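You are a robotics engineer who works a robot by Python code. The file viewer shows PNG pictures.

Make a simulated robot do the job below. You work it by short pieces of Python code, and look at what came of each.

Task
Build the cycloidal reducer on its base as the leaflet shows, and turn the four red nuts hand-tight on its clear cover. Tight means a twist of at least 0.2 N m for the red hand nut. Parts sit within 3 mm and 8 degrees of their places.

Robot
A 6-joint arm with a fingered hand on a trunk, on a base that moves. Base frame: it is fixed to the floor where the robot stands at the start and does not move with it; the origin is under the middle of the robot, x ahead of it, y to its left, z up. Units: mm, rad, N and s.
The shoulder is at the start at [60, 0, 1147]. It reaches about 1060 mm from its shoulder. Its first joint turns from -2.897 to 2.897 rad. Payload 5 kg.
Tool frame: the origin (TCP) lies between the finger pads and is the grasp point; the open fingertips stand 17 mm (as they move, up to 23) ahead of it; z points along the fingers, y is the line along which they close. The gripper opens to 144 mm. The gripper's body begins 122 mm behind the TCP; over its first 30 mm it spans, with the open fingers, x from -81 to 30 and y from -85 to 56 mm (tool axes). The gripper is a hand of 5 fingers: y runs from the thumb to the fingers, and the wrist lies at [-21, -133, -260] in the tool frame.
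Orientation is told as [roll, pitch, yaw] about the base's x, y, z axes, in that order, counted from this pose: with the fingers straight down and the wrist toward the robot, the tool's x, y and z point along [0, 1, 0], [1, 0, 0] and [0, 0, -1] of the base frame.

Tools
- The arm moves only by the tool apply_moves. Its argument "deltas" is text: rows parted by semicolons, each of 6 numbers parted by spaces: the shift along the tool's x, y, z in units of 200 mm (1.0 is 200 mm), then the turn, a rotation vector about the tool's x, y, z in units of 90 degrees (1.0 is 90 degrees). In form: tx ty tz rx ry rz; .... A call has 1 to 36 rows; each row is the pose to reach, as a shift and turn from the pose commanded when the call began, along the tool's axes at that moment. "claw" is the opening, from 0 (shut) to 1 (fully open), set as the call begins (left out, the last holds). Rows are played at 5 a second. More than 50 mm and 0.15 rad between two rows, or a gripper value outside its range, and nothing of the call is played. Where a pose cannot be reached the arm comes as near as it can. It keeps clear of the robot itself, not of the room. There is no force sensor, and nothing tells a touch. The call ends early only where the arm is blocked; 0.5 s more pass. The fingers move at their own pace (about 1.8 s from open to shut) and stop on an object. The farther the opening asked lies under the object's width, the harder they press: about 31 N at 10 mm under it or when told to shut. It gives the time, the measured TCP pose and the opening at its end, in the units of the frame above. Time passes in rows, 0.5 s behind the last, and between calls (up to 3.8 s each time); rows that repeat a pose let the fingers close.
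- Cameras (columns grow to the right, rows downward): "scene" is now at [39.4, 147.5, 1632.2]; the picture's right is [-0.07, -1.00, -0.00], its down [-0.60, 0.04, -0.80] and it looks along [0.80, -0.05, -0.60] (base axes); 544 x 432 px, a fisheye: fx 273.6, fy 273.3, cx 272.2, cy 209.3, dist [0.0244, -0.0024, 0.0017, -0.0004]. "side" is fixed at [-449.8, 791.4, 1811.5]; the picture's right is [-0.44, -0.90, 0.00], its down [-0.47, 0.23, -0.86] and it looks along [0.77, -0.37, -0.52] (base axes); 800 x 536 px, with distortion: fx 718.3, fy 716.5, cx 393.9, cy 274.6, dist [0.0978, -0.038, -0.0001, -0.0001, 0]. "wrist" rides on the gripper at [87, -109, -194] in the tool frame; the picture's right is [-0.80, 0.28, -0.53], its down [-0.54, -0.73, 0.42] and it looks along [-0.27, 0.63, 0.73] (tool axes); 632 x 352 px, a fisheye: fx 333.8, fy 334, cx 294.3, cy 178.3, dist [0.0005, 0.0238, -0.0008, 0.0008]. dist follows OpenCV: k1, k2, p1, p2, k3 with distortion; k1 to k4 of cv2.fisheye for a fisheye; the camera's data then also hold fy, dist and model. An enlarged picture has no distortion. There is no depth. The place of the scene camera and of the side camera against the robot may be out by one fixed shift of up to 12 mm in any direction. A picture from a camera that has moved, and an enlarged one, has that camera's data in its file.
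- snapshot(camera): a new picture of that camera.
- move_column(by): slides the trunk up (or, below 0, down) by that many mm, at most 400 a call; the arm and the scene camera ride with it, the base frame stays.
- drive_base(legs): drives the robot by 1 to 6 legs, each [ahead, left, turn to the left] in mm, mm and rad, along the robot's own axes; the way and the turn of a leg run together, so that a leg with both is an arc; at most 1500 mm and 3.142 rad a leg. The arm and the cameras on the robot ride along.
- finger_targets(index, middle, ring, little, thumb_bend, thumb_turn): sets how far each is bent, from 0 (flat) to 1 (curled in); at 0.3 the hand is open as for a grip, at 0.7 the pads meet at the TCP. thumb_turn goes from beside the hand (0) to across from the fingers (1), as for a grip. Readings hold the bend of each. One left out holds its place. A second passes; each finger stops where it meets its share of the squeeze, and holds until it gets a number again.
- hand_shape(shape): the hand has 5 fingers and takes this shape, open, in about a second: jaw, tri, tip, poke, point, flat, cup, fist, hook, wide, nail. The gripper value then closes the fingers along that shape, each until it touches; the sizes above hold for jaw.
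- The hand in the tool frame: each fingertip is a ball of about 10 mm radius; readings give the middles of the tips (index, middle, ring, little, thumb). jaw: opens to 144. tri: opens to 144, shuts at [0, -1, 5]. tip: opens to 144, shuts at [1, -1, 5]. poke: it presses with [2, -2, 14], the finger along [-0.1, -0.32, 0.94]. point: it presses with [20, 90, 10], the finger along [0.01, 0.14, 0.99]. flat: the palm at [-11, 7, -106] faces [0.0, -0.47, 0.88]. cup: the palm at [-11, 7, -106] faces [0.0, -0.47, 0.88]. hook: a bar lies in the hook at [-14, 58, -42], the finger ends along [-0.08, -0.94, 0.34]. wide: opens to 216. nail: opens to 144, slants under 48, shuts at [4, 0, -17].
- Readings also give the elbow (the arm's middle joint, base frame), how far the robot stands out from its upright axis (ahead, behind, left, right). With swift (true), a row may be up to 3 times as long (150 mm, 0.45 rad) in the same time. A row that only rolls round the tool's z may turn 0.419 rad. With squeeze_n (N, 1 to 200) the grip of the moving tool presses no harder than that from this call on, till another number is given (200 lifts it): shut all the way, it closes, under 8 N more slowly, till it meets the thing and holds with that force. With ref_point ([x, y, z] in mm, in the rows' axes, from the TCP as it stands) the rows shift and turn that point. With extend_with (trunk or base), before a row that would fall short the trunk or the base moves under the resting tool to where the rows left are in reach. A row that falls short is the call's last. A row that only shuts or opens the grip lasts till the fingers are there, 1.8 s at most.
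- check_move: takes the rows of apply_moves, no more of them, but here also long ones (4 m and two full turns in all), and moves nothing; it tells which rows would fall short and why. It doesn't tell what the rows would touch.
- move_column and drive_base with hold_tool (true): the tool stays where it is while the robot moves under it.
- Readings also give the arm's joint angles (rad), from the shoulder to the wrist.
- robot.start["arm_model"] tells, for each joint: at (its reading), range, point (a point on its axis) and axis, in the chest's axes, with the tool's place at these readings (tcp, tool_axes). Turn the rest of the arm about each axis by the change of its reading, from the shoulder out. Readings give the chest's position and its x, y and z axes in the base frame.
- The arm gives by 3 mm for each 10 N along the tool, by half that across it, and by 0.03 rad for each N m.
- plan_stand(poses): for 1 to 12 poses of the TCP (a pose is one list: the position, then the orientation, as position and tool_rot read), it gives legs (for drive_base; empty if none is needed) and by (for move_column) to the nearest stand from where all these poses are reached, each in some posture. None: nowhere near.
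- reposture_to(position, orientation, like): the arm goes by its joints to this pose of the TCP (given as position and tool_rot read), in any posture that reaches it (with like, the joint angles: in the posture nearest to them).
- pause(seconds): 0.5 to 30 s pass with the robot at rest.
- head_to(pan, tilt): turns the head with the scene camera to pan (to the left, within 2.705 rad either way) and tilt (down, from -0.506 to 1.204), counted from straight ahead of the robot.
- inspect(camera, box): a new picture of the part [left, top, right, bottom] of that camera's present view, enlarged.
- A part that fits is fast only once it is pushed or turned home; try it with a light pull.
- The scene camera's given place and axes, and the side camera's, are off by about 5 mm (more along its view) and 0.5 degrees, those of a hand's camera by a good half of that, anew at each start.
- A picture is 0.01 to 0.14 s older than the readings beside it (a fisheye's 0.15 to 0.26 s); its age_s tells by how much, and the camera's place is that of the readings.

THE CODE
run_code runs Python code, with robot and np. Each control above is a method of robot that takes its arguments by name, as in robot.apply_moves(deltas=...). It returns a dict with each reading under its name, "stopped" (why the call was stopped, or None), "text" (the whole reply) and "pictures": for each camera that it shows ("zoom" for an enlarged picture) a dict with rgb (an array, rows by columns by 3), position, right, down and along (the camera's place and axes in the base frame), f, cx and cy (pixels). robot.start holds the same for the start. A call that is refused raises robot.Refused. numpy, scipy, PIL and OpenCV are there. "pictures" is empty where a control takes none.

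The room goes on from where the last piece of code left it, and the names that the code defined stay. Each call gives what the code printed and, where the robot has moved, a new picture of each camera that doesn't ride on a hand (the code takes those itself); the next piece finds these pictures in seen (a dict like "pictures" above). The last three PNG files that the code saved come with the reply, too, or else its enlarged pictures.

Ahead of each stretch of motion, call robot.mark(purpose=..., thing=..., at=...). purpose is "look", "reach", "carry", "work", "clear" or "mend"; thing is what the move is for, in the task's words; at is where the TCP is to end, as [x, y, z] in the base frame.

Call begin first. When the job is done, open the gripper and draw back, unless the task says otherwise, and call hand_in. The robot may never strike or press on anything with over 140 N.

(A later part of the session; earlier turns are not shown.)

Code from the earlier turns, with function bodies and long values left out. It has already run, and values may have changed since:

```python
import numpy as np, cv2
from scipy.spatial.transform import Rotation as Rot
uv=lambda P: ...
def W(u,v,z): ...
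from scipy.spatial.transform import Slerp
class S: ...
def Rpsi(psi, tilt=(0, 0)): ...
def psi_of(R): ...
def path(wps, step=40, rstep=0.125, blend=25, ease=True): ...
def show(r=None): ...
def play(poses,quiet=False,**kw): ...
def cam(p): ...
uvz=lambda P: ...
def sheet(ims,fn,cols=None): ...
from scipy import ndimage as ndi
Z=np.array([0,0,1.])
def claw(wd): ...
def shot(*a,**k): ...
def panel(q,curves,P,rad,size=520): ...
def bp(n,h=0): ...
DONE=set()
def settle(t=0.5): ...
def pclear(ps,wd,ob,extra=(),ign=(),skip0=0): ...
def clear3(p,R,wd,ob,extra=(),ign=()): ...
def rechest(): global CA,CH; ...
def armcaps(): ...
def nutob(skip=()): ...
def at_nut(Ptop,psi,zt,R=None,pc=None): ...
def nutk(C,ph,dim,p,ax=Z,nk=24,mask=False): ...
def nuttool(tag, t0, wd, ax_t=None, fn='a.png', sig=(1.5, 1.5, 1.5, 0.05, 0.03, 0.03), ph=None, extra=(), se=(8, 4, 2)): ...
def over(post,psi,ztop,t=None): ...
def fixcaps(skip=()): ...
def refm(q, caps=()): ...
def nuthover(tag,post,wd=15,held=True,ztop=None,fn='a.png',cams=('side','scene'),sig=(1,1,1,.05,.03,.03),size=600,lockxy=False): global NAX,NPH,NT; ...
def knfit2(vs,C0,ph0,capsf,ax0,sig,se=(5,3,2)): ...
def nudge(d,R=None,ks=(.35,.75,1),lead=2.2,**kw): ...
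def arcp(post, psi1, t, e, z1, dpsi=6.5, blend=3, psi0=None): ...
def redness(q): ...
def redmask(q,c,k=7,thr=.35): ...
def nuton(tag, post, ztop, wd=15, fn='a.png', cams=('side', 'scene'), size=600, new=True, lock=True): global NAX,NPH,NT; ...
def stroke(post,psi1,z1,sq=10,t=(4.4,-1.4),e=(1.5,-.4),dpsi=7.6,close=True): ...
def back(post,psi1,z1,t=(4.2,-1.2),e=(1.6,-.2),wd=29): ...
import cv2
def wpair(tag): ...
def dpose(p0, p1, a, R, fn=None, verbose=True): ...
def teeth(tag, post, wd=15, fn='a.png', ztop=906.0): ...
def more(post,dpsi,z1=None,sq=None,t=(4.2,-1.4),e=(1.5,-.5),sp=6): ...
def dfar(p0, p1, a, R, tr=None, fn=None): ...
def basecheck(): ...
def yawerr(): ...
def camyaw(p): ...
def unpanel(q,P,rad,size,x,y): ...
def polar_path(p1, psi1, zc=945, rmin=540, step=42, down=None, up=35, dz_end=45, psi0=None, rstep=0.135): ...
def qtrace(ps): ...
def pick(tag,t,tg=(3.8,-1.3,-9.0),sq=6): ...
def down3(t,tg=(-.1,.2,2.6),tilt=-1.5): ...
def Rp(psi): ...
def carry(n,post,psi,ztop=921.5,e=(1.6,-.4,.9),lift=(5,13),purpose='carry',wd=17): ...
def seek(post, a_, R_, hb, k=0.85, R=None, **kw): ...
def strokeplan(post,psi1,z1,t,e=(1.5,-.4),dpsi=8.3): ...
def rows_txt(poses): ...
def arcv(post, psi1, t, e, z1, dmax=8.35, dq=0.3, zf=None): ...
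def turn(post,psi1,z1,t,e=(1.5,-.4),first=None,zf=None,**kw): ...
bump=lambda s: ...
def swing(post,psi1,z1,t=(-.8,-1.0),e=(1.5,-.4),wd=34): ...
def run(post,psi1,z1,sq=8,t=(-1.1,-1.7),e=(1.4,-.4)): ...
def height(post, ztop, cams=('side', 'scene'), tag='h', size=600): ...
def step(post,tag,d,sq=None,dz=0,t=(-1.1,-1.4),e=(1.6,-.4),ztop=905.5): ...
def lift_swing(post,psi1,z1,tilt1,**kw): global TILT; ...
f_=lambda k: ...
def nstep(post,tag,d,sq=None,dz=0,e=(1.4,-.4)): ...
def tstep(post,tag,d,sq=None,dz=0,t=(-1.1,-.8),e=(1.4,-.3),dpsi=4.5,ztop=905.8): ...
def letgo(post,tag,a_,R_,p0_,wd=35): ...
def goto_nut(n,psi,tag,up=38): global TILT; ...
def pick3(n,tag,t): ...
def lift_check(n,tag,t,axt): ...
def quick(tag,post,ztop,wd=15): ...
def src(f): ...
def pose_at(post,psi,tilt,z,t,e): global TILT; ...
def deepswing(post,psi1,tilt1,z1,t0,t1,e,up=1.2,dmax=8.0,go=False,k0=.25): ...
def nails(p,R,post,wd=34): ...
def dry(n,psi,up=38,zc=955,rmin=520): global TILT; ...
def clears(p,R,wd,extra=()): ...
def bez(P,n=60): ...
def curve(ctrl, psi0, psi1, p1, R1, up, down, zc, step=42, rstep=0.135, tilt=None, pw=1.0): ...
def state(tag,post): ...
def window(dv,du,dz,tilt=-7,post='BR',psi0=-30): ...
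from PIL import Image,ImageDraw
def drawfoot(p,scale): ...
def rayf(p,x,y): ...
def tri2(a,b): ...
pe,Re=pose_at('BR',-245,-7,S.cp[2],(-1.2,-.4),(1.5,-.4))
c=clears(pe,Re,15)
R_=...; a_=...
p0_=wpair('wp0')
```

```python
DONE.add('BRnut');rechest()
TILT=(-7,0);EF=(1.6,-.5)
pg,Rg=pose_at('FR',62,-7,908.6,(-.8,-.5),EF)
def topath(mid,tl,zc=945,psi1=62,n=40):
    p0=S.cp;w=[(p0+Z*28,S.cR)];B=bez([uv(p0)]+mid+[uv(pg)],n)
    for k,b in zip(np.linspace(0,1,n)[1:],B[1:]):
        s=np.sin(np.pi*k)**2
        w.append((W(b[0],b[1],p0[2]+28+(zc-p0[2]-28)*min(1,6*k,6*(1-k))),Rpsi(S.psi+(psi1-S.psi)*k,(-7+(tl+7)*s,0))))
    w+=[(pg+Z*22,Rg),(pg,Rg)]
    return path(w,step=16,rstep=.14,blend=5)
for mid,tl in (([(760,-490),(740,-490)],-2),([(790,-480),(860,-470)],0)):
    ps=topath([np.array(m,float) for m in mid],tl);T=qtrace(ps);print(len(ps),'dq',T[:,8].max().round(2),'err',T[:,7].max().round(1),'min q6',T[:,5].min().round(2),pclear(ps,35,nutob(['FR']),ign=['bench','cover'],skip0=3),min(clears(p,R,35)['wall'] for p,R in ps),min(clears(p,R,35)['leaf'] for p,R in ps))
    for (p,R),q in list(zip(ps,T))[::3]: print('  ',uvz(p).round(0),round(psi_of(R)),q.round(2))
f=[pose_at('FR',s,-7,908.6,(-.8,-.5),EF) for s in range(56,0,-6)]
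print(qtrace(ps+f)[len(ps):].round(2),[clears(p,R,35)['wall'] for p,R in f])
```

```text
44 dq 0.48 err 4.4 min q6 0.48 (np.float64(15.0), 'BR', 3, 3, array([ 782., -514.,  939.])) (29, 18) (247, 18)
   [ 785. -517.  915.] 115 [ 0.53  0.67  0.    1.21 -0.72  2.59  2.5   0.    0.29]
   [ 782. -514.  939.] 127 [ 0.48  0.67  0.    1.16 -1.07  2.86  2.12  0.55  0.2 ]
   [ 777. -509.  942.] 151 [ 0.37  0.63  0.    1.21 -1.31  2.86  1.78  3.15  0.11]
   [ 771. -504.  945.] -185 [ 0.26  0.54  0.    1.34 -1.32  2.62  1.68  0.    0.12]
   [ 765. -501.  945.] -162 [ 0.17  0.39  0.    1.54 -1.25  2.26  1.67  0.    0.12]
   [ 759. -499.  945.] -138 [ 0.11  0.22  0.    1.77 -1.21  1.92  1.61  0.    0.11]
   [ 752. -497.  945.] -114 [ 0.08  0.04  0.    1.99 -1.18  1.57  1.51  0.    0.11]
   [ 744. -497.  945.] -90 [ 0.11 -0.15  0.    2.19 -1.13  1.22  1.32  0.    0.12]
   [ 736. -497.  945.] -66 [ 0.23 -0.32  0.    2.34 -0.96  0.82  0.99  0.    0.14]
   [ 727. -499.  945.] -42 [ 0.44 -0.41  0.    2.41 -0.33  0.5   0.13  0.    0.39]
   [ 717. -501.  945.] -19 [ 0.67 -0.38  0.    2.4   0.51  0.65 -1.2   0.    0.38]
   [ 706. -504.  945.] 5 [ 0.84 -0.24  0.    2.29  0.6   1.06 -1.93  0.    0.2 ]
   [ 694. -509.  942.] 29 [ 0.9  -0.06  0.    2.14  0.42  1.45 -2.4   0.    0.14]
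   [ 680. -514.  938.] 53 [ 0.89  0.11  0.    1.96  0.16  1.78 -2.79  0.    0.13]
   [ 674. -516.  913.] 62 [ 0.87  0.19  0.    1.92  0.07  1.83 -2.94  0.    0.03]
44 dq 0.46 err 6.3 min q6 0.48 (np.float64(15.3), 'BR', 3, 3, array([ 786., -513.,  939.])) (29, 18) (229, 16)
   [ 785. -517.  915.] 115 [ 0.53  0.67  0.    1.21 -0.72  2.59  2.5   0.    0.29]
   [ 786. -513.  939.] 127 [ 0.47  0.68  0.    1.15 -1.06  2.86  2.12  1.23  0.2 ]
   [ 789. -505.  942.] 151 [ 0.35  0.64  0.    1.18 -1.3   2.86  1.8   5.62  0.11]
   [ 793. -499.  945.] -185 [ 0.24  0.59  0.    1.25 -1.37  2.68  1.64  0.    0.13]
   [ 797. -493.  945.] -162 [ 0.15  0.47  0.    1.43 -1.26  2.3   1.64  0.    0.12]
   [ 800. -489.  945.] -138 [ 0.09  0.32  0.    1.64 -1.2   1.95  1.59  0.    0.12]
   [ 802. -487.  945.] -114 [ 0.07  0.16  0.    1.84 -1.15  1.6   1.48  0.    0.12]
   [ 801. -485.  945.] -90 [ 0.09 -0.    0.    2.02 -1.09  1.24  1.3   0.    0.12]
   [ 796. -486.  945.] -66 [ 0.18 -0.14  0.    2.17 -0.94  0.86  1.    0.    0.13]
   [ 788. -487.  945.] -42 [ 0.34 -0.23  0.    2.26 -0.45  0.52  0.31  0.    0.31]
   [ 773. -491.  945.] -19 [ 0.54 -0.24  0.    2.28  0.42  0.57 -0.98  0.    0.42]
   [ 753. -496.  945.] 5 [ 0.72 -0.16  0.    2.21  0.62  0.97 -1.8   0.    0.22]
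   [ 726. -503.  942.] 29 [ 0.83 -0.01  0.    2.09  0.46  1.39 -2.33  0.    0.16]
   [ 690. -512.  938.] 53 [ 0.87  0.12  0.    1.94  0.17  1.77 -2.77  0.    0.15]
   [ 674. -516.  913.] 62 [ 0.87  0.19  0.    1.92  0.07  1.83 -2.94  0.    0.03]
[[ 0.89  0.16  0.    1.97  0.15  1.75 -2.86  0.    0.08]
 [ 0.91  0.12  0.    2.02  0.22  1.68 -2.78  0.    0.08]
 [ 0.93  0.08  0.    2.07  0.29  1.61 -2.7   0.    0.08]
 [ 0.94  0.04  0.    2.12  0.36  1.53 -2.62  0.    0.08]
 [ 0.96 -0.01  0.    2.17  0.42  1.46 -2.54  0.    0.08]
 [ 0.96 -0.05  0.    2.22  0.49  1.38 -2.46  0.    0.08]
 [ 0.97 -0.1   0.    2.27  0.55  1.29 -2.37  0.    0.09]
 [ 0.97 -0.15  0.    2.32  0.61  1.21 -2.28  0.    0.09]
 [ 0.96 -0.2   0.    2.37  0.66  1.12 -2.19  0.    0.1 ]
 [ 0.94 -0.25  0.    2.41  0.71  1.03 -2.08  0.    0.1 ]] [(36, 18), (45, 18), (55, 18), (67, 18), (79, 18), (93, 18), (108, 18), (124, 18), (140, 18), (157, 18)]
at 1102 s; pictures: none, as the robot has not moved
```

```python
psi1=50
pg,Rg=pose_at('FR',psi1,-7,908.6,(-.8,-.5),EF)
def finepath(mid,n=160):
    p0=S.cp;w=[(p0+Z*k,S.cR) for k in np.linspace(2,18,9)];B=bez([uv(p0)]+mid+[uv(pg)],n)
    for k,b in zip(np.linspace(0,1,n)[1:],B[1:]):
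        s=min(1,k/.07,(1-k)/.12);s=s*s*(3-2*s);h=min(1,k/.04,(1-k)/.05)
        w.append((W(b[0],b[1],p0[2]+18+12*np.sin(h*np.pi/2)),Rpsi(S.psi+(psi1-S.psi)*k,(-7+7*s,0))))
    w+=[(pg+Z*k,Rg) for k in np.linspace(16,0,9)]
    return w
def retime(w,step=9,dmax=8.3,dq=.3,nmax=33.5):
    T=qtrace(w);n=len(w);R=[S.cR]+[r for _,r in w];P=np.array([S.cp]+[p for p,_ in w])
    da=np.array([np.degrees(Rot.from_matrix(R[i].T@R[i+1]).magnitude()) for i in range(n)]);dj=T[:,8].copy();dj[0]=dj[1];dl=np.linalg.norm(np.diff(P,axis=0),axis=1)
    s=np.r_[0,np.cumsum(np.maximum.reduce([da/dmax,ndi.gaussian_filter1d(dj,2)/dq,dl/step]))];sl=Slerp(s,Rot.from_matrix(np.array(R)))
    nc=int(np.ceil((s[-1]+.1)/nmax));out=[]
    for c in range(nc):
        L=s[-1]/nc;m=int(np.ceil(L+1.1));v=np.minimum(1,np.minimum((np.arange(m)+1.)/2.,(m-np.arange(m)-.2)/2.));x=np.minimum(c*L+np.cumsum(v)/v.sum()*L,s[-1])
        out.append([(np.array([np.interp(xi,s,P[:,k]) for k in range(3)]),sl([xi]).as_matrix()[0]) for xi in x])
    return out,T
cs,T=retime(finepath([np.array((770.,-490)),np.array((840.,-470))]),step=10)
ps=sum(cs,[]);T2=qtrace(ps)
print([len(c) for c in cs],'err',T[:,7].max().round(2),'q6 max',T[:,5].max().round(2),'q4 max',T[:,3].max().round(2),'dq',T2[1:,8].max().round(2),min(clears(p,R,35)['wall'] for p,R in ps))
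for (p,R),q in zip(ps,T2): print(uvz(p).round(0),round(psi_of(R)),q[:8].round(2),clear3(p,R,35,nutob(),ign=['bench']))
print(robot.check_move(deltas=rows_txt(cs[0]))['text'][:60])
sub=ps[1::2]+[ps[-1]];print(robot.check_move(deltas=rows_txt(sub))['text'][:200])
```

```text
[23, 23] err 0.0 q6 max 2.7 q4 max 2.29 dq 0.29 (39, 16)
[ 785. -517.  913.] 115 [ 0.53  0.67  0.    1.21 -0.71  2.58  2.51  0.  ] (np.float64(2.7), 'BR', 3)
[ 785. -517.  923.] 115 [ 0.53  0.67  0.    1.2  -0.75  2.62  2.48  0.  ] (np.float64(5.4), 'BR', 3)
[ 785. -516.  933.] 119 [ 0.51  0.66  0.    1.18 -0.84  2.69  2.38  0.  ] (np.float64(11.5), 'BR', 3)
[ 784. -514.  939.] 126 [ 0.47  0.62  0.    1.21 -0.89  2.65  2.33  0.  ] (np.float64(17.3), 'BR', 3)
[ 783. -512.  939.] 134 [ 0.43  0.58  0.    1.26 -0.9   2.56  2.3   0.  ] (np.float64(18.1), 'BR', 3)
[ 783. -510.  939.] 141 [ 0.39  0.57  0.    1.27 -0.98  2.57  2.19  0.  ] (np.float64(17.8), 'BR', 3)
[ 783. -508.  939.] 149 [ 0.36  0.57  0.    1.28 -1.04  2.57  2.08  0.  ] (np.float64(17.8), 'BR', 3)
[ 783. -506.  939.] 157 [ 0.33  0.55  0.    1.3  -1.09  2.54  2.    0.  ] (np.float64(18.1), 'BR', 3)
[ 783. -504.  939.] -195 [ 0.29  0.53  0.    1.33 -1.12  2.49  1.93  0.  ] (np.float64(18.8), 'BR', 3)
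[ 784. -502.  939.] -187 [ 0.26  0.51  0.    1.37 -1.14  2.43  1.87  0.  ] (np.float64(20.1), 'BR', 3)
[ 784. -500.  939.] -179 [ 0.23  0.48  0.    1.41 -1.16  2.35  1.82  0.  ] (np.float64(21.7), 'BR', 3)
[ 785. -499.  939.] -171 [ 0.2   0.44  0.    1.46 -1.16  2.27  1.78  0.  ] (np.float64(20.6), 'BR', 0)
[ 786. -497.  939.] -163 [ 0.18  0.41  0.    1.52 -1.16  2.18  1.74  0.  ] (np.float64(19.2), 'BR', 0)
[ 786. -496.  939.] -155 [ 0.15  0.37  0.    1.57 -1.16  2.09  1.7   0.  ] (np.float64(17.9), 'BR', 0)
[ 787. -494.  939.] -147 [ 0.13  0.32  0.    1.64 -1.16  1.99  1.66  0.  ] (np.float64(16.9), 'BR', 0)
[ 787. -493.  939.] -139 [ 0.11  0.28  0.    1.7  -1.16  1.89  1.63  0.  ] (np.float64(16.4), 'BR', 0)
[ 787. -492.  939.] -131 [ 0.1   0.23  0.    1.76 -1.15  1.79  1.59  0.  ] (np.float64(16.3), 'BR', 0)
[ 787. -491.  939.] -123 [ 0.09  0.18  0.    1.83 -1.15  1.68  1.55  0.  ] (np.float64(16.3), 'BR', 0)
[ 787. -490.  939.] -115 [ 0.08  0.13  0.    1.89 -1.14  1.57  1.5   0.  ] (np.float64(16.3), 'BR', 0)
[ 787. -490.  939.] -107 [ 0.08  0.07  0.    1.95 -1.13  1.46  1.45  0.  ] (np.float64(16.3), 'BR', 0)
[ 786. -489.  939.] -99 [ 0.09  0.02  0.    2.01 -1.12  1.34  1.39  0.  ] (np.float64(16.3), 'BR', 0)
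[ 786. -489.  939.] -92 [ 0.1  -0.03  0.    2.07 -1.1   1.23  1.33  0.  ] (np.float64(16.3), 'BR', 0)
[ 785. -489.  939.] -88 [ 0.11 -0.05  0.    2.09 -1.08  1.18  1.3   0.  ] (np.float64(16.3), 'BR', 0)
[ 784. -489.  939.] -84 [ 0.12 -0.07  0.    2.11 -1.07  1.12  1.26  0.  ] (np.float64(16.3), 'BR', 0)
[ 783. -489.  939.] -76 [ 0.15 -0.12  0.    2.16 -1.02  1.    1.16  0.  ] (np.float64(16.3), 'BR', 0)
[ 781. -489.  939.] -68 [ 0.19 -0.16  0.    2.2  -0.95  0.87  1.03  0.  ] (np.float64(16.3), 'BR', 0)
[ 778. -489.  939.] -60 [ 0.24 -0.2   0.    2.24 -0.84  0.75  0.86  0.  ] (np.float64(16.3), 'BR', 5)
[ 775. -490.  939.] -52 [ 0.3  -0.23  0.    2.27 -0.68  0.64  0.63  0.  ] (np.float64(16.3), 'BR', 5)
[ 772. -490.  939.] -45 [ 0.35 -0.25  0.    2.28 -0.47  0.56  0.34  0.  ] (np.float64(16.3), 'BR', 5)
[ 769. -491.  939.] -39 [ 0.4  -0.26  0.    2.29 -0.26  0.52  0.05  0.  ] (np.float64(16.3), 'BR', 5)
[ 766. -492.  939.] -34 [ 0.45 -0.26  0.    2.29 -0.06  0.52 -0.24  0.  ] (np.float64(16.3), 'BR', 5)
[ 762. -492.  939.] -28 [ 0.49 -0.26  0.    2.29  0.13  0.54 -0.54  0.  ] (np.float64(16.3), 'BR', 5)
[ 758. -493.  939.] -22 [ 0.54 -0.25  0.    2.28  0.29  0.6  -0.83  0.  ] (np.float64(16.3), 'BR', 5)
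[ 753. -495.  939.] -15 [ 0.6  -0.23  0.    2.27  0.41  0.69 -1.12  0.  ] (np.float64(16.3), 'BR', 5)
[ 746. -496.  939.] -7 [ 0.65 -0.2   0.    2.24  0.48  0.81 -1.38  0.  ] (np.float64(16.6), 'BR', 5)
[ 739. -498.  939.] 1 [ 0.7  -0.17  0.    2.21  0.49  0.93 -1.61  0.  ] (np.float64(18.0), 'BR', 5)
[ 731. -501.  939.] 9 [ 0.74 -0.13  0.    2.18  0.48  1.06 -1.81  0.  ] (np.float64(20.8), 'FR', 3)
[ 721. -503.  939.] 17 [ 0.77 -0.1   0.    2.14  0.44  1.19 -1.99  0.  ] (np.float64(17.3), 'FR', 3)
[ 712. -506.  939.] 24 [ 0.81 -0.06  0.    2.11  0.41  1.31 -2.17  0.  ] (np.float64(16.1), 'FR', 3)
[ 703. -508.  939.] 31 [ 0.85 -0.03  0.    2.09  0.37  1.43 -2.35  0.  ] (np.float64(15.2), 'FR', 3)
[ 694. -511.  938.] 38 [ 0.88  0.01  0.    2.06  0.32  1.55 -2.51  0.  ] (np.float64(13.8), 'FR', 3)
[ 685. -513.  934.] 43 [ 0.9   0.05  0.    2.03  0.27  1.64 -2.63  0.  ] (np.float64(10.3), 'FR', 3)
[ 678. -515.  929.] 48 [ 0.91  0.09  0.    2.01  0.22  1.7  -2.73  0.  ] (np.float64(8.4), 'FR', 3)
[ 674. -516.  921.] 50 [ 0.91  0.11  0.    2.01  0.2   1.71 -2.77  0.  ] (np.float64(5.8), 'FR', 3)
[ 674. -516.  912.] 50 [ 0.91  0.12  0.    2.02  0.21  1.69 -2.78  0.  ] (np.float64(4.3), 'FR', 3)
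[ 674. -516.  909.] 50 [ 0.91  0.12  0.    2.02  0.22  1.68 -2.78  0.  ] (np.float64(1.8), 'cover', 3)
every row is in reach
fingertips at the last pose, as now be
every row is in reach
fingertips at the last pose, as now bent (base frame): [[786.0, -290.0, 906.0], [809.0, -301.0, 905.0], [810.0, -354.0, 988.0], [824.0, -363.0, 996.0], [775.0, -347.0, 900.0]]
at 1102 s; pictures: scene, side
```

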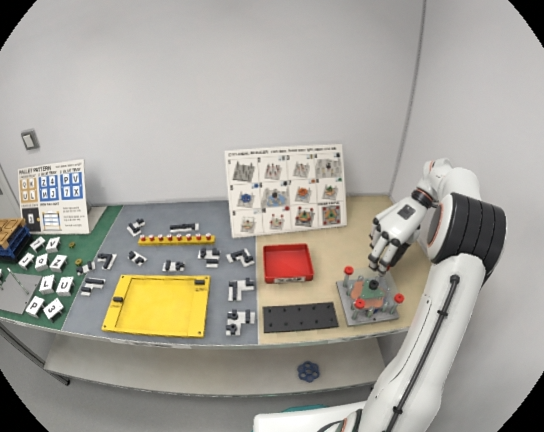

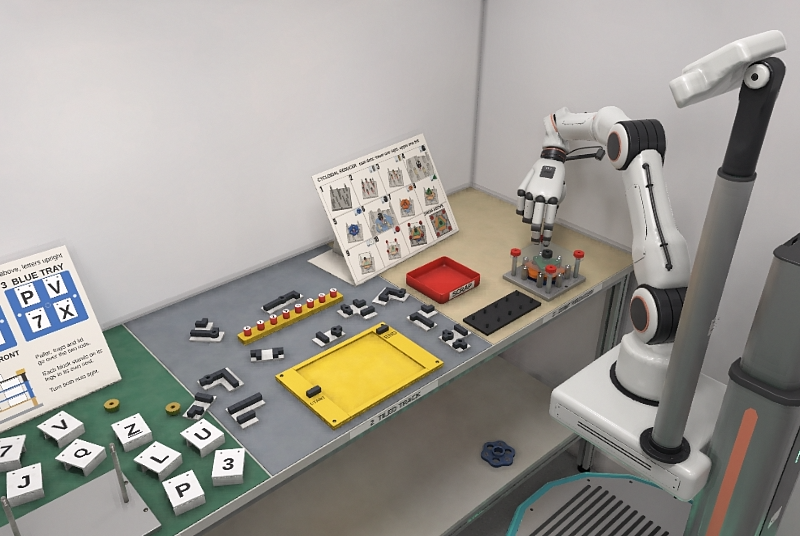

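```python
robot.mark(purpose='reach',thing='red nut',at=[float(x) for x in pg])
for k,c in enumerate(cs):
    r=play(c,**({'claw':claw(35)} if k==0 else {}))
    if r['stopped']: raise RuntimeError('stopped')
S.psi=psi1;settle()
a_,R_,ph=teeth('fr30','FR',wd=34,ztop=905.8,fn=None)
print(uvz(a_),nails(a_,R_,'FR'),np.degrees(Rot.from_matrix(R_@S.cR.T).as_rotvec()))
sheet([teeth.im]+height('FR',905.8),'a.png')
```

```text
t 1106.7 uvz [ 783.97 -488.01  938.8 ] psi -87.90 rp [ 0.06 -0.23] err [-1.24  0.44  0.2 ] w 36.3 stop None q [0.096, 0.014, 0.0, 2.011, -1.1, 1.346, 1.393] chest [344.0, -238.4, 989.7]
t 1111.9 uvz [ 673.47 -516.56  908.4 ] psi 49.61 rp [ 0.  -7.1] err [-0.72 -0.56 -0.2 ] w 36.3 stop None q [0.934, 0.051, 0.0, 2.098, 0.325, 1.555, -2.587] chest [343.9, -238.9, 989.7]
fr30 psi 50.0 tooth 13.92 tooth-psi 9.14 in tool [-1.7 -0.2  3.4] true-cmd [ 0.6 -0.6 -0.1] yaw err -3.6 w 36.3 [12.7, 28.5, 5.0] [-0.6, -28.9, 3.9] 0.6 [0.6, 1.0]
[ 674.9  -516.79  908.5 ] [[8.4, 33.1, 894.1], [27.8, 16.0, 894.6], [-19.2, -22.5, 888.1]] [ 0.31 -0.03 -0.21]
FR side top z 905.74 side off -0.24 tooth 14.0
FR scene top z 905.71 side off -0.06 tooth 13.8
at 1112 s; pictures: scene, side, a.png
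```

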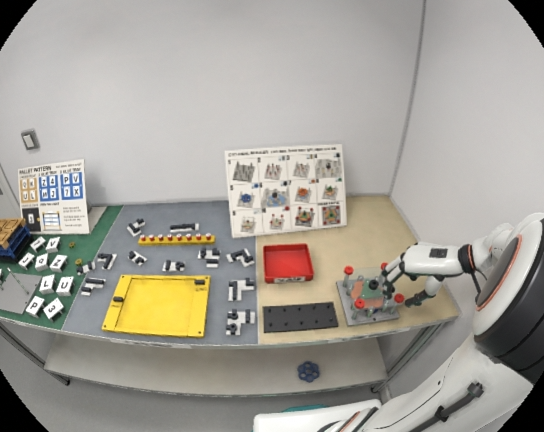

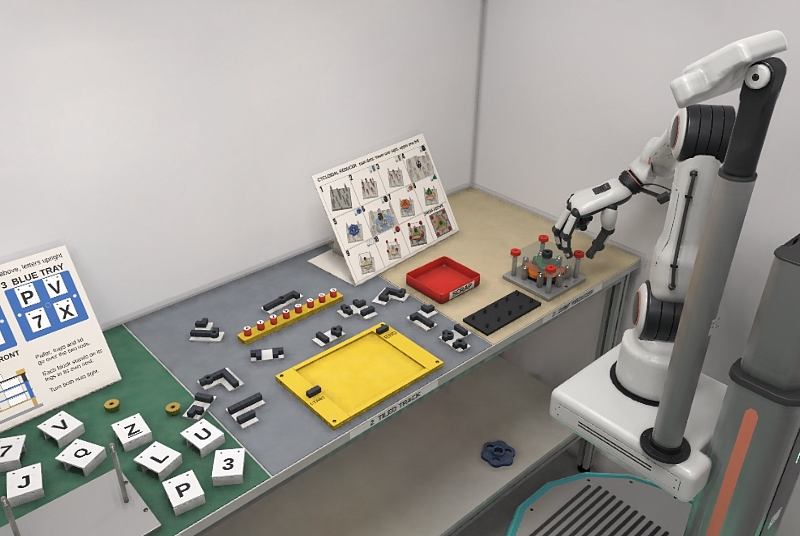

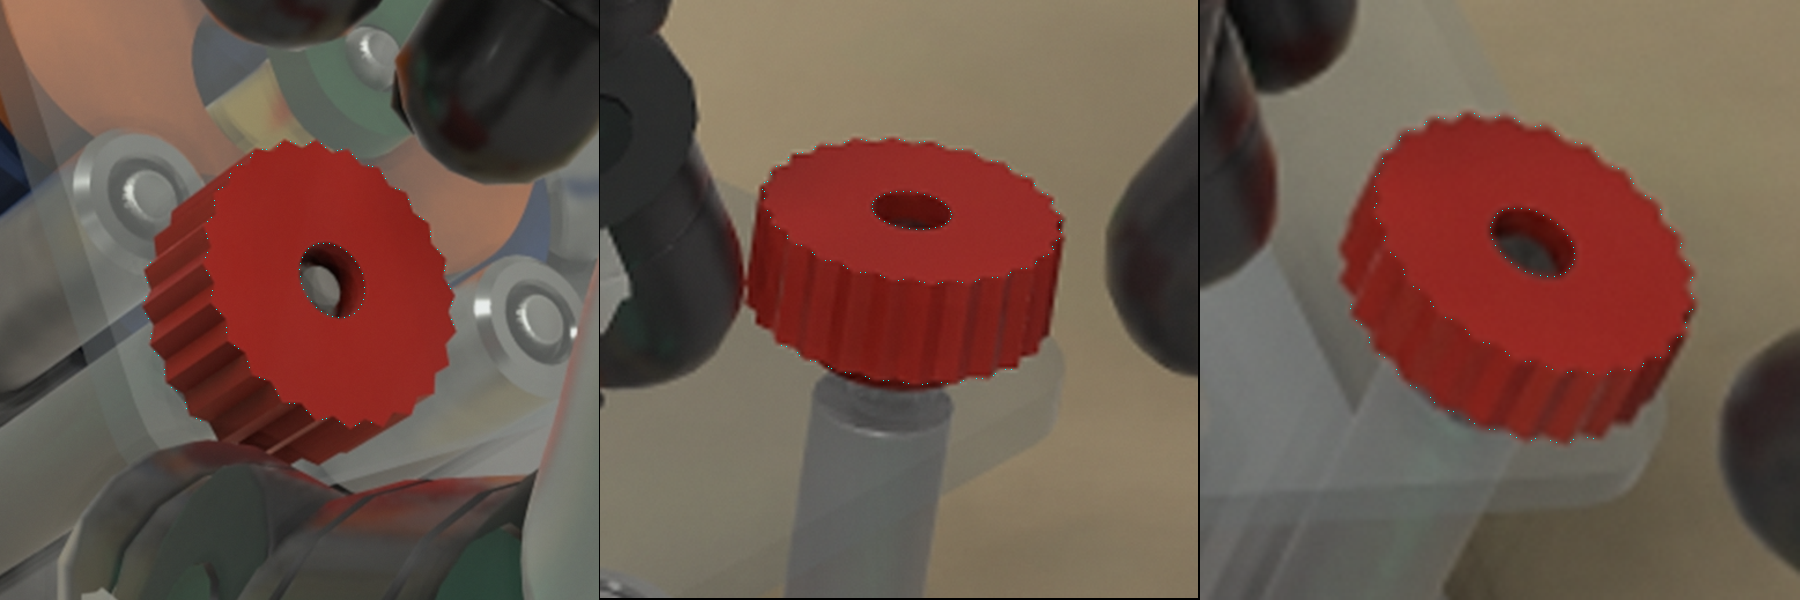

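```python
a_,R_,ph=tstep('FR','fr31',22,sq=30,dz=-.6,t=(-1.0,-.4),e=(1.1,-.6),dpsi=4)
print([S.r['fingertips'][k] for k in (0,1,4)]);teeth.im.save('a.png');show()
```

```text
fr31 psi 28.0 tooth 13.52 tooth-psi 0.49 in tool [-2.6  0.8  2. ] true-cmd [-1.1  0.1 -0.5] yaw err 0.3 w 13.5 [12.7, 10.7, 4.8] [-4.1, -18.5, 3.6] 0.7 [0.64, 1.0]
   read yaw lag at once 0.2, later -0.0 z err -0.7 [-4.1, -18.5, 3.6] [-12.3, 17.2, 4.7] balls [904.  904.9 901.7]
[[12.7, 10.7, 4.8], [-12.3, 17.2, 4.7], [-4.1, -18.5, 3.6]]
t 1115.6 uvz [ 672.91 -516.72  907.3 ] psi 28.01 rp [-0.11 -6.7 ] err [-1.8 -1.3 -0.7] w 13.5 stop None q [0.956, -0.12, 0.0, 2.281, 0.548, 1.257, -2.274] chest [343.8, -238.9, 990.2]
at 1116 s; pictures: scene, side, a.png
```

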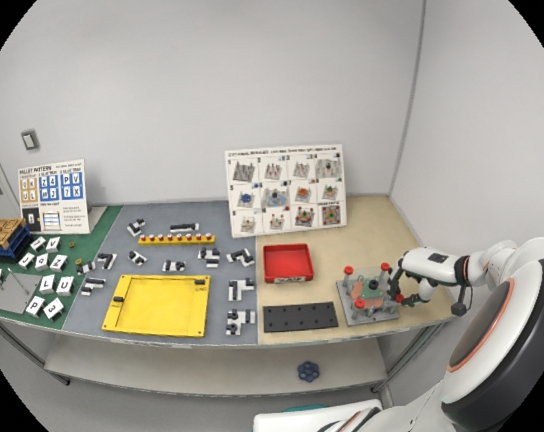

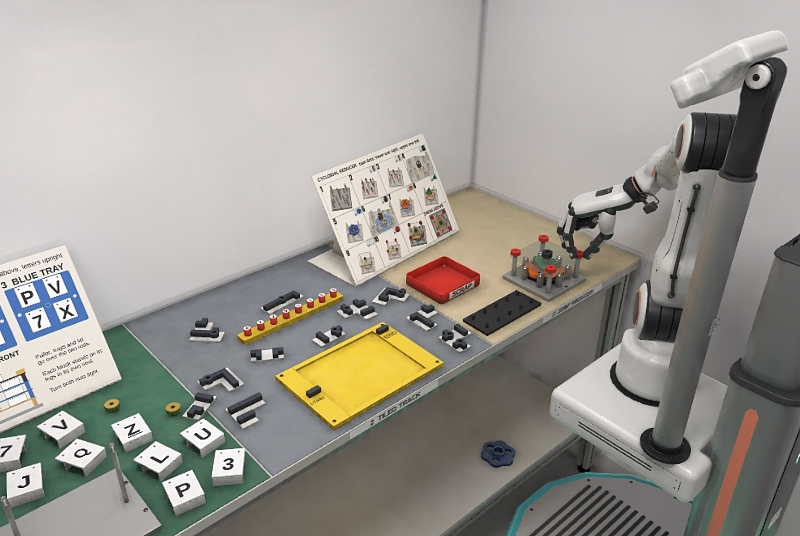

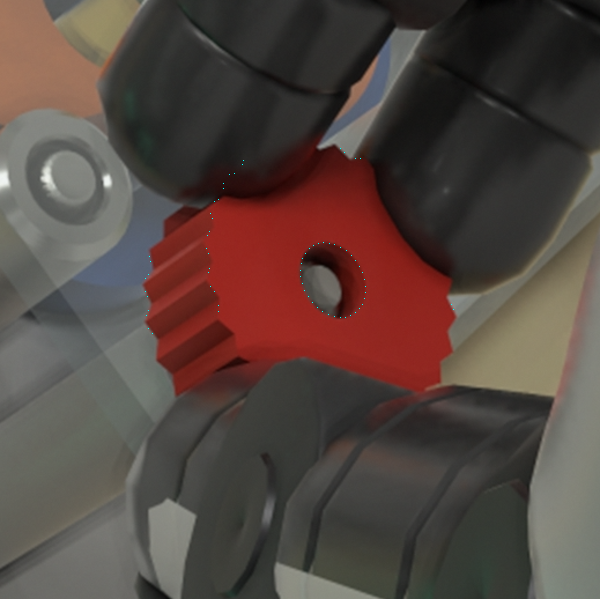

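```python
a_,R_,ph=tstep('FR','fr32',10,sq=40,dz=0,t=(-1.0,-.4),e=(.8,-.6),dpsi=3.4)
print([S.r['fingertips'][k] for k in (0,1,4)]);teeth.im.save('a.png');show()
```

```text
fr32 psi 18.0 tooth 8.83 tooth-psi 5.27 in tool [-2.9  1.6  2.1] true-cmd [-1.9  0.4 -0.4] yaw err 9.6 w 14.0 [11.7, 11.5, 4.7] [-3.5, -18.9, 2.8] 0.7 [0.64, 1.0]
   read yaw lag at once 10.1, later 8.5 z err -1.1 [-4.1, -18.5, 3.6] [-14.3, 15.4, 5.4] balls [904.3 904.1 902.4]
[[11.7, 11.5, 4.7], [-14.3, 15.4, 5.4], [-3.5, -18.9, 2.8]]
t 1117.8 uvz [ 672.58 -516.42  906.9 ] psi 18.50 rp [-0.11 -7.05] err [-2.67 -1.24 -1.1 ] w 14.0 stop None q [0.953, -0.195, 0.0, 2.356, 0.637, 1.124, -2.131] chest [343.6, -238.8, 990.3]
at 1118 s; pictures: scene, side, a.png
```

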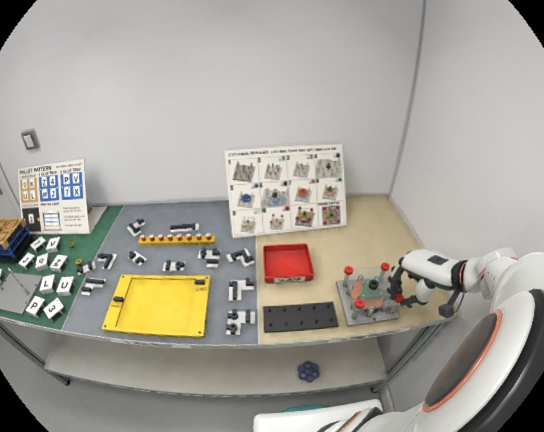

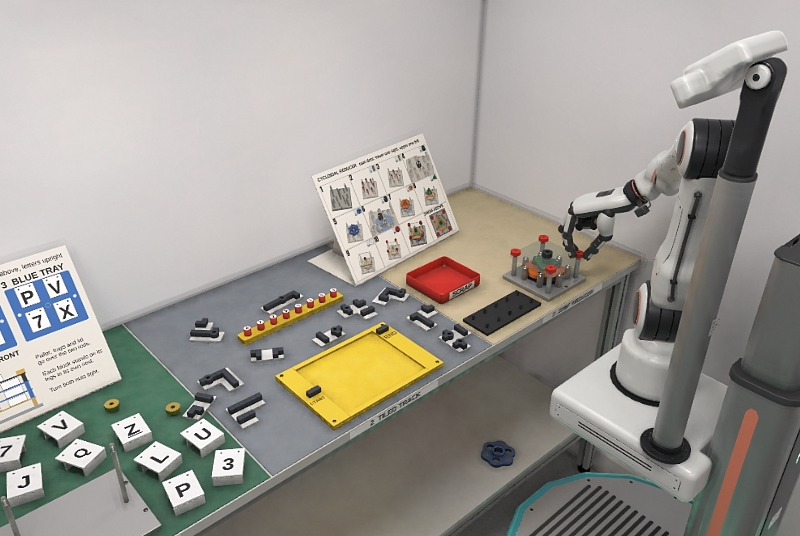

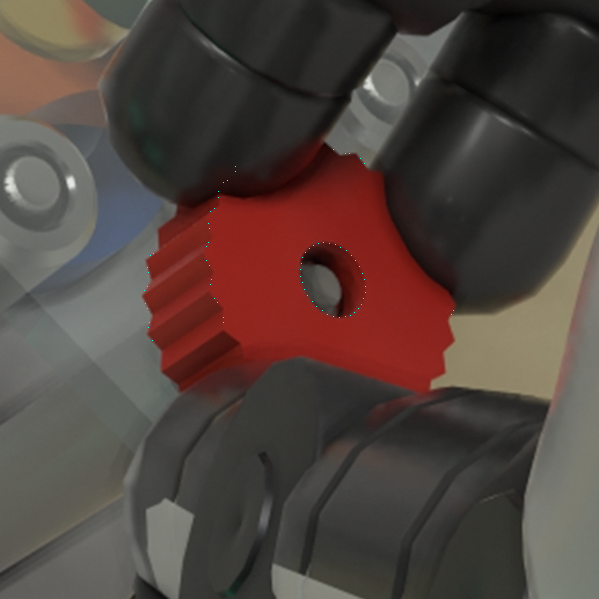

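```python
f=arcp('FR',6,(-1.2,.4),(.7,-.6),S.cp[2],dpsi=3.4);t_=robot.check_move(deltas=rows_txt(f))['text'];print(t_[:40])
if t_.startswith('every'):
    a_,R_,ph=tstep('FR','fr33',12,dz=0,t=(-1.2,.4),e=(.7,-.6),dpsi=3.4)
    print([S.r['fingertips'][k] for k in (0,1,4)]);teeth.im.save('a.png');show();p0_=wpair('wp0')
```

```text
every row is in reach
fingertips at the 
fr33 psi 6.0 tooth 13.69 tooth-psi 6.92 in tool [-2.8  1.8  2.2] true-cmd [-1.2  0.8 -0.4] yaw err 13.4 w 14.3 [11.7, 11.5, 4.7] [-3.5, -18.9, 2.8] 0.69 [0.64, 1.0]
   read yaw lag at once 18.2, later 13.2 z err -1.3 [-3.5, -18.9, 2.8] [-14.5, 16.8, 4.4] balls [904.4 905.4 902.5]
[[11.7, 11.5, 4.7], [-14.5, 16.8, 4.4], [-3.5, -18.9, 2.8]]
t 1119.5 uvz [ 671.71 -515.05  906.7 ] psi 6.76 rp [ 0.   -6.93] err [-3.38 -0.08 -1.3 ] w 14.3 stop None q [0.922, -0.295, 0.0, 2.443, 0.723, 0.939, -1.915] chest [343.6, -238.5, 990.2]
at 1119 s; pictures: scene, side, a.png
```

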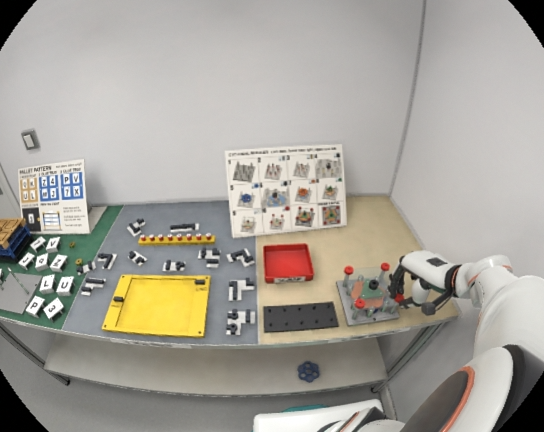

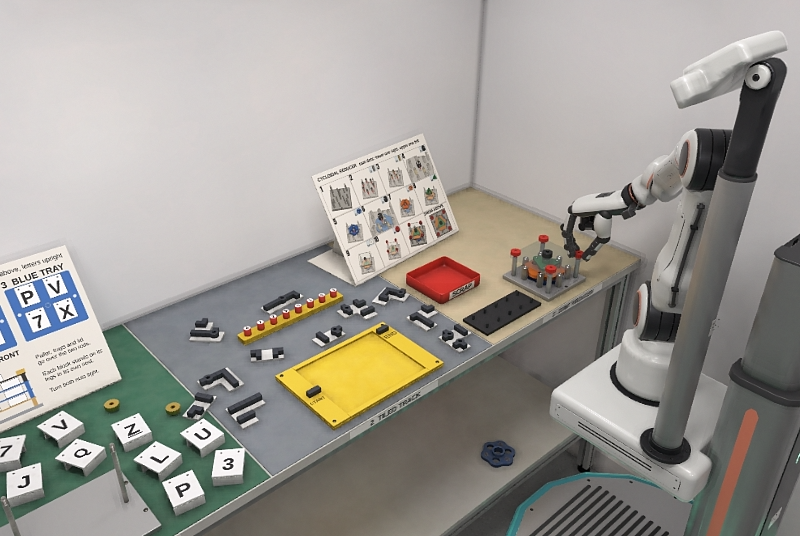

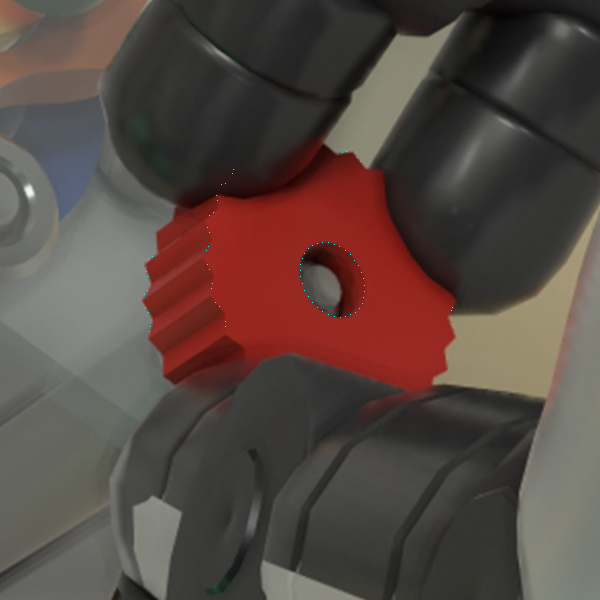

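```python
letgo('FR','fr34',a_,R_,p0_);show()
sheet([teeth.im]+height('FR',905.8,cams=('side',))+height('BR',905.8,cams=('side',)),'a.png');basecheck()
```

```text
t 1121.6 uvz [ 676.44 -517.06  906.6 ] psi 6.01 rp [ 0.06 -7.1 ] err [ 1.72 -0.78 -1.4 ] w 35.5 stop None q [0.916, -0.295, 0.0, 2.445, 0.735, 0.923, -1.902] chest [344.0, -238.7, 990.2]
[13.1, 27.6, 4.8] [0.2, -28.8, 4.5]
read yaw lag before/after 13.2 0.3 camera 13.3 1.1
n 331 med res 0.40 shift uvz [ 1.23 -1.08 -0.22] turn uvz mrad [ -0.35  -2.66 -12.9 ] sd [0.03 0.02 0.05 0.14 0.09 0.07]
twist by the flow 0.43 N m, of which side force -0.00
fr34 psi 6.0 tooth 14.73 tooth-psi 8.64 in tool [-1.6  0.7  1.6] true-cmd [ 0.7 -0.3 -1.5] yaw err 1.3 w 35.5 [13.1, 27.6, 4.8] [0.2, -28.8, 4.5] 0.6 [0.6, 1.0]
t 1121.6 uvz [ 676.44 -517.06  906.6 ] psi 6.01 rp [ 0.06 -7.1 ] err [ 1.72 -0.78 -1.4 ] w 35.5 stop None q [0.916, -0.295, 0.0, 2.445, 0.735, 0.923, -1.902] chest [344.0, -238.7, 990.2]
FR side top z 905.74 side off -0.22 tooth 14.8
BR side top z 905.74 side off 0.09 tooth 0.2
base moved [-0.24 -0.19] deg -0.04
at 1122 s; pictures: scene, side, a.png
```

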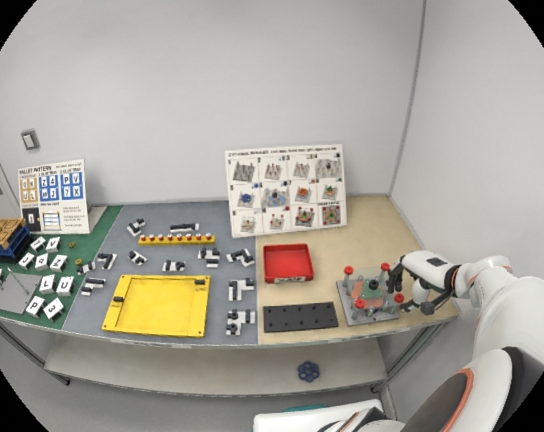

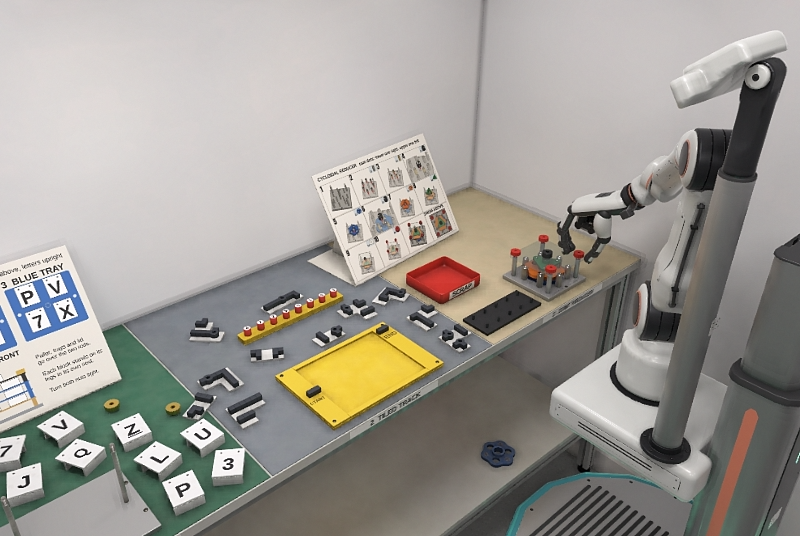

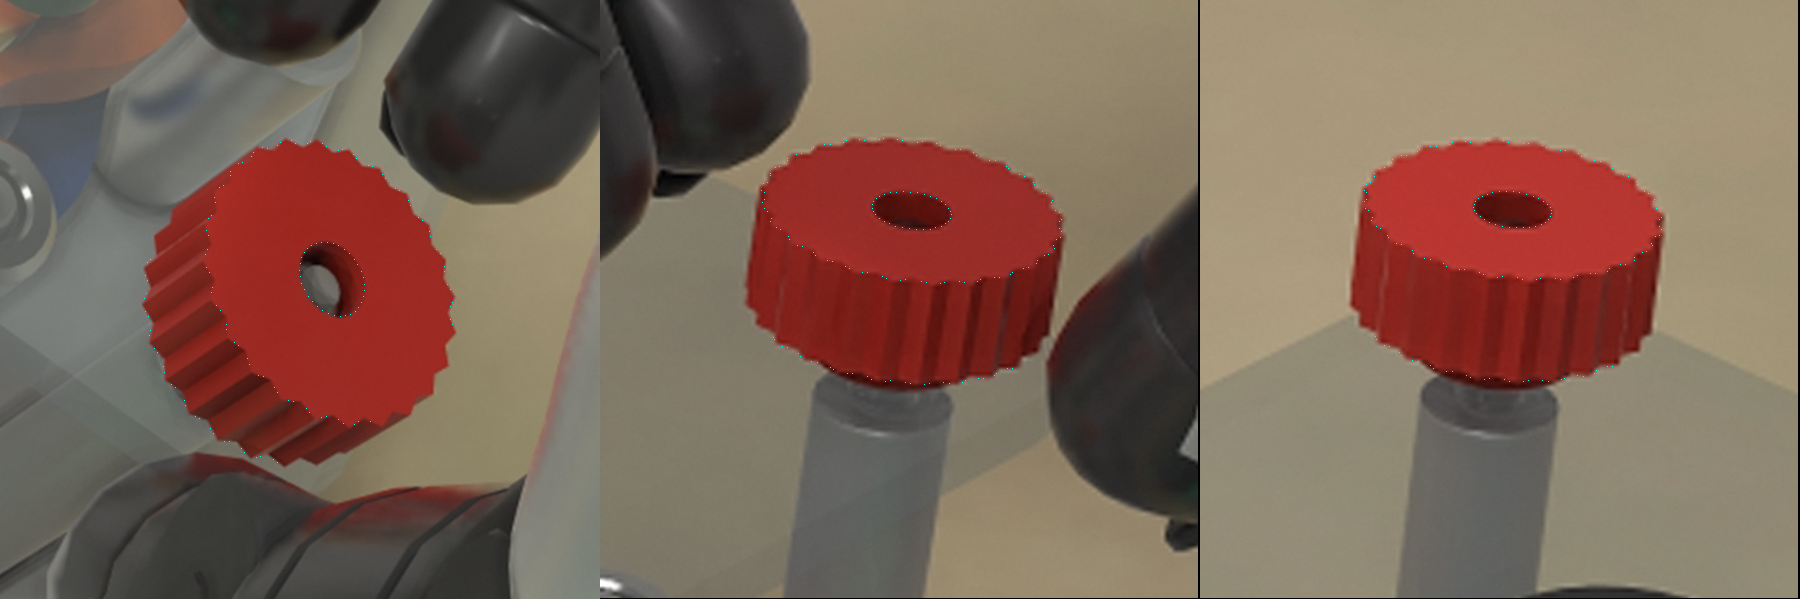

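```python
p0=S.cp.copy();R0=S.cR.copy()
pe=W(690,-500,1070);Re=Rpsi(6,(0,0))
ps=path([(p0+Z*45,R0),(pe,Re)],step=24,rstep=.1,blend=10)
T=qtrace(ps)
for (p,R),q in zip(ps,T): print(uvz(p).round(0),q.round(2),clear3(p,R,36,nutob(),ign=['bench']),clears(p,R,100))
t_=robot.check_move(deltas=rows_txt(ps))['text'];print(t_[:40])
if t_.startswith('every'):
    robot.mark(purpose='clear',thing='red nut',at=[float(x) for x in pe])
    play(ps,claw=claw(100));settle();show()
```

```text
[ 675. -516.  917.] [ 0.72 -0.4   0.    2.45  0.35  0.64 -0.98  0.    0.93] (np.float64(5.9), 'FR', 3) {'leaf': (331, 6), 'back': (512, 6), 'wall': (146, 18)}
[ 675. -516.  937.] [ 0.72 -0.43  0.    2.42  0.29  0.7  -0.94  0.    0.06] (np.float64(17.2), 'FR', 3) {'leaf': (338, 6), 'back': (512, 6), 'wall': (146, 18)}
[ 676. -515.  960.] [ 0.71 -0.44  0.    2.37  0.22  0.77 -0.89  0.    0.07] (np.float64(37.3), 'FR', 3) {'leaf': (345, 0), 'back': (511, 6), 'wall': (147, 18)}
[ 679. -512.  982.] [ 0.68 -0.45  0.    2.31  0.12  0.84 -0.82  0.    0.1 ] (np.float64(59.0), 'FR', 3) {'leaf': (351, 5), 'back': (507, 6), 'wall': (151, 18)}
[ 682. -509. 1005.] [ 0.65 -0.45  0.    2.25  0.03  0.92 -0.76  0.    0.09] (np.float64(81.5), 'FR', 3) {'leaf': (358, 5), 'back': (504, 6), 'wall': (155, 18)}
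[ 684. -506. 1027.] [ 0.62 -0.44  0.    2.18 -0.05  1.   -0.72  0.    0.08] (np.float64(104.3), 'FR', 3) {'leaf': (365, 5), 'back': (501, 6), 'wall': (158, 18)}
[ 687. -503. 1049.] [ 0.6  -0.43  0.    2.11 -0.12  1.08 -0.69  0.    0.08] (np.float64(127.3), 'FR', 3) {'leaf': (373, 0), 'back': (498, 6), 'wall': (162, 18)}
[ 689. -501. 1064.] [ 0.58 -0.42  0.    2.07 -0.17  1.14 -0.67  0.    0.06] (np.float64(142.7), 'FR', 3) {'leaf': (378, 5), 'back': (496, 6), 'wall': (164, 18)}
[ 690. -500. 1070.] [ 0.57 -0.41  0.    2.05 -0.18  1.16 -0.67  0.    0.02] (np.float64(148.4), 'FR', 3) {'leaf': (380, 5), 'back': (495, 6), 'wall': (165, 18)}
every row is in reach
fingertips at the 
t 1123.7 uvz [ 687.73 -500.76 1068.7 ] psi 5.95 rp [-0.23  0.11] err [-1.99 -1.33 -1.3 ] w 100.4 stop None q [0.764, -0.387, 0.0, 2.061, 0.187, 1.265, -1.377] chest [344.0, -238.6, 990.2]
t 1124.2 uvz [ 687.83 -500.78 1068.4 ] psi 6.07 rp [-0.23  0.11] err [-1.89 -1.33 -1.6 ] w 100.4 stop None q [0.766, -0.387, 0.0, 2.061, 0.19, 1.265, -1.381] chest [344.0, -238.6, 990.2]
at 1124 s; pictures: scene, side
```

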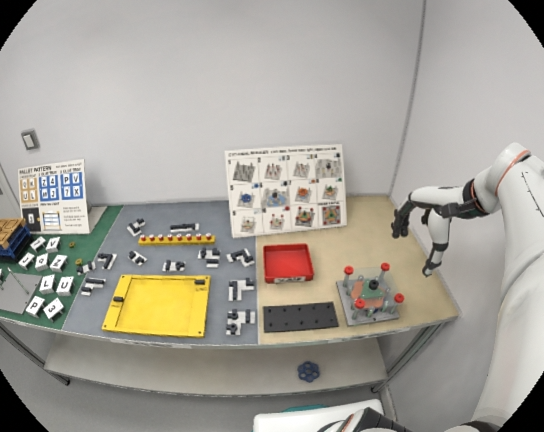

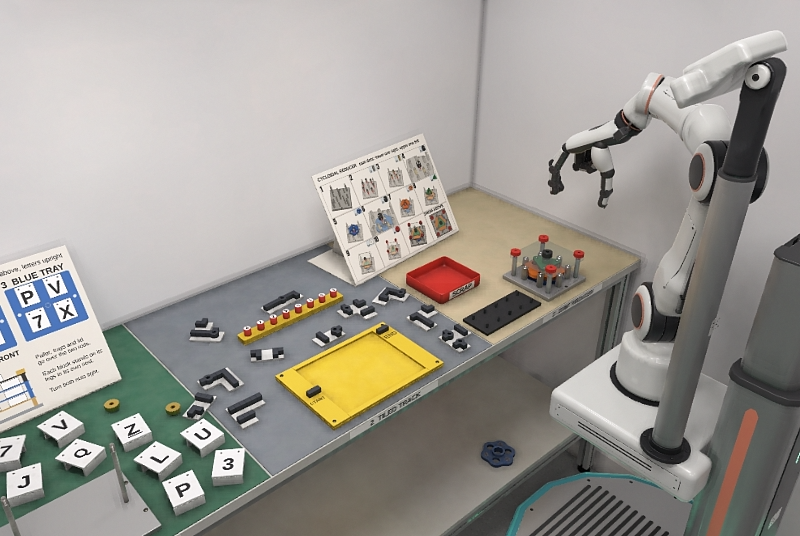

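```python
for n in ('FL','FR','BL','BR'): height(n,905.8,cams=('side',))
basecheck()
q1=cam(shot('sifin','side',bp('shaft',35),125));q2=cam(shot('scfin','scene',bp('shaft',35),120))
sheet([panel(q1,[],bp('shaft',35),118,930),panel(q2,[],bp('shaft',35),112,930)],'a.png')
z=robot.inspect(camera='scene',box=[222,140,352,240])['pictures']['zoom'];im=Image.fromarray(np.array(z['rgb']).astype('uint8'));im.resize((1500,int(1500*im.height/im.width))).save('b.png')
A0=np.array(robot.start['pictures']['side']['rgb']).astype(float);A1=np.array(robot.snapshot(camera='side')['pictures']['side']['rgb']).astype(float)
A1g=A1*(A0[150:500,0:450].mean()/A1[150:500,0:450].mean())
D=np.clip(np.abs(cv2.GaussianBlur(A0,(0,0),.7)-cv2.GaussianBlur(A1g,(0,0),.7)).max(2)*4,0,255)
Image.fromarray(D[120:536,0:680].astype('uint8')).resize((1700,1040)).save('c.png')
```

```text
FL side top z 905.79 side off -0.17 tooth 6.7
FR side top z 905.73 side off -0.22 tooth 14.7
BL side top z 905.72 side off 0.13 tooth 3.4
BR side top z 905.74 side off 0.10 tooth 0.2
base moved [-0.23 -0.19] deg -0.03
at 1124 s; pictures: a.png, b.png, c.png
```

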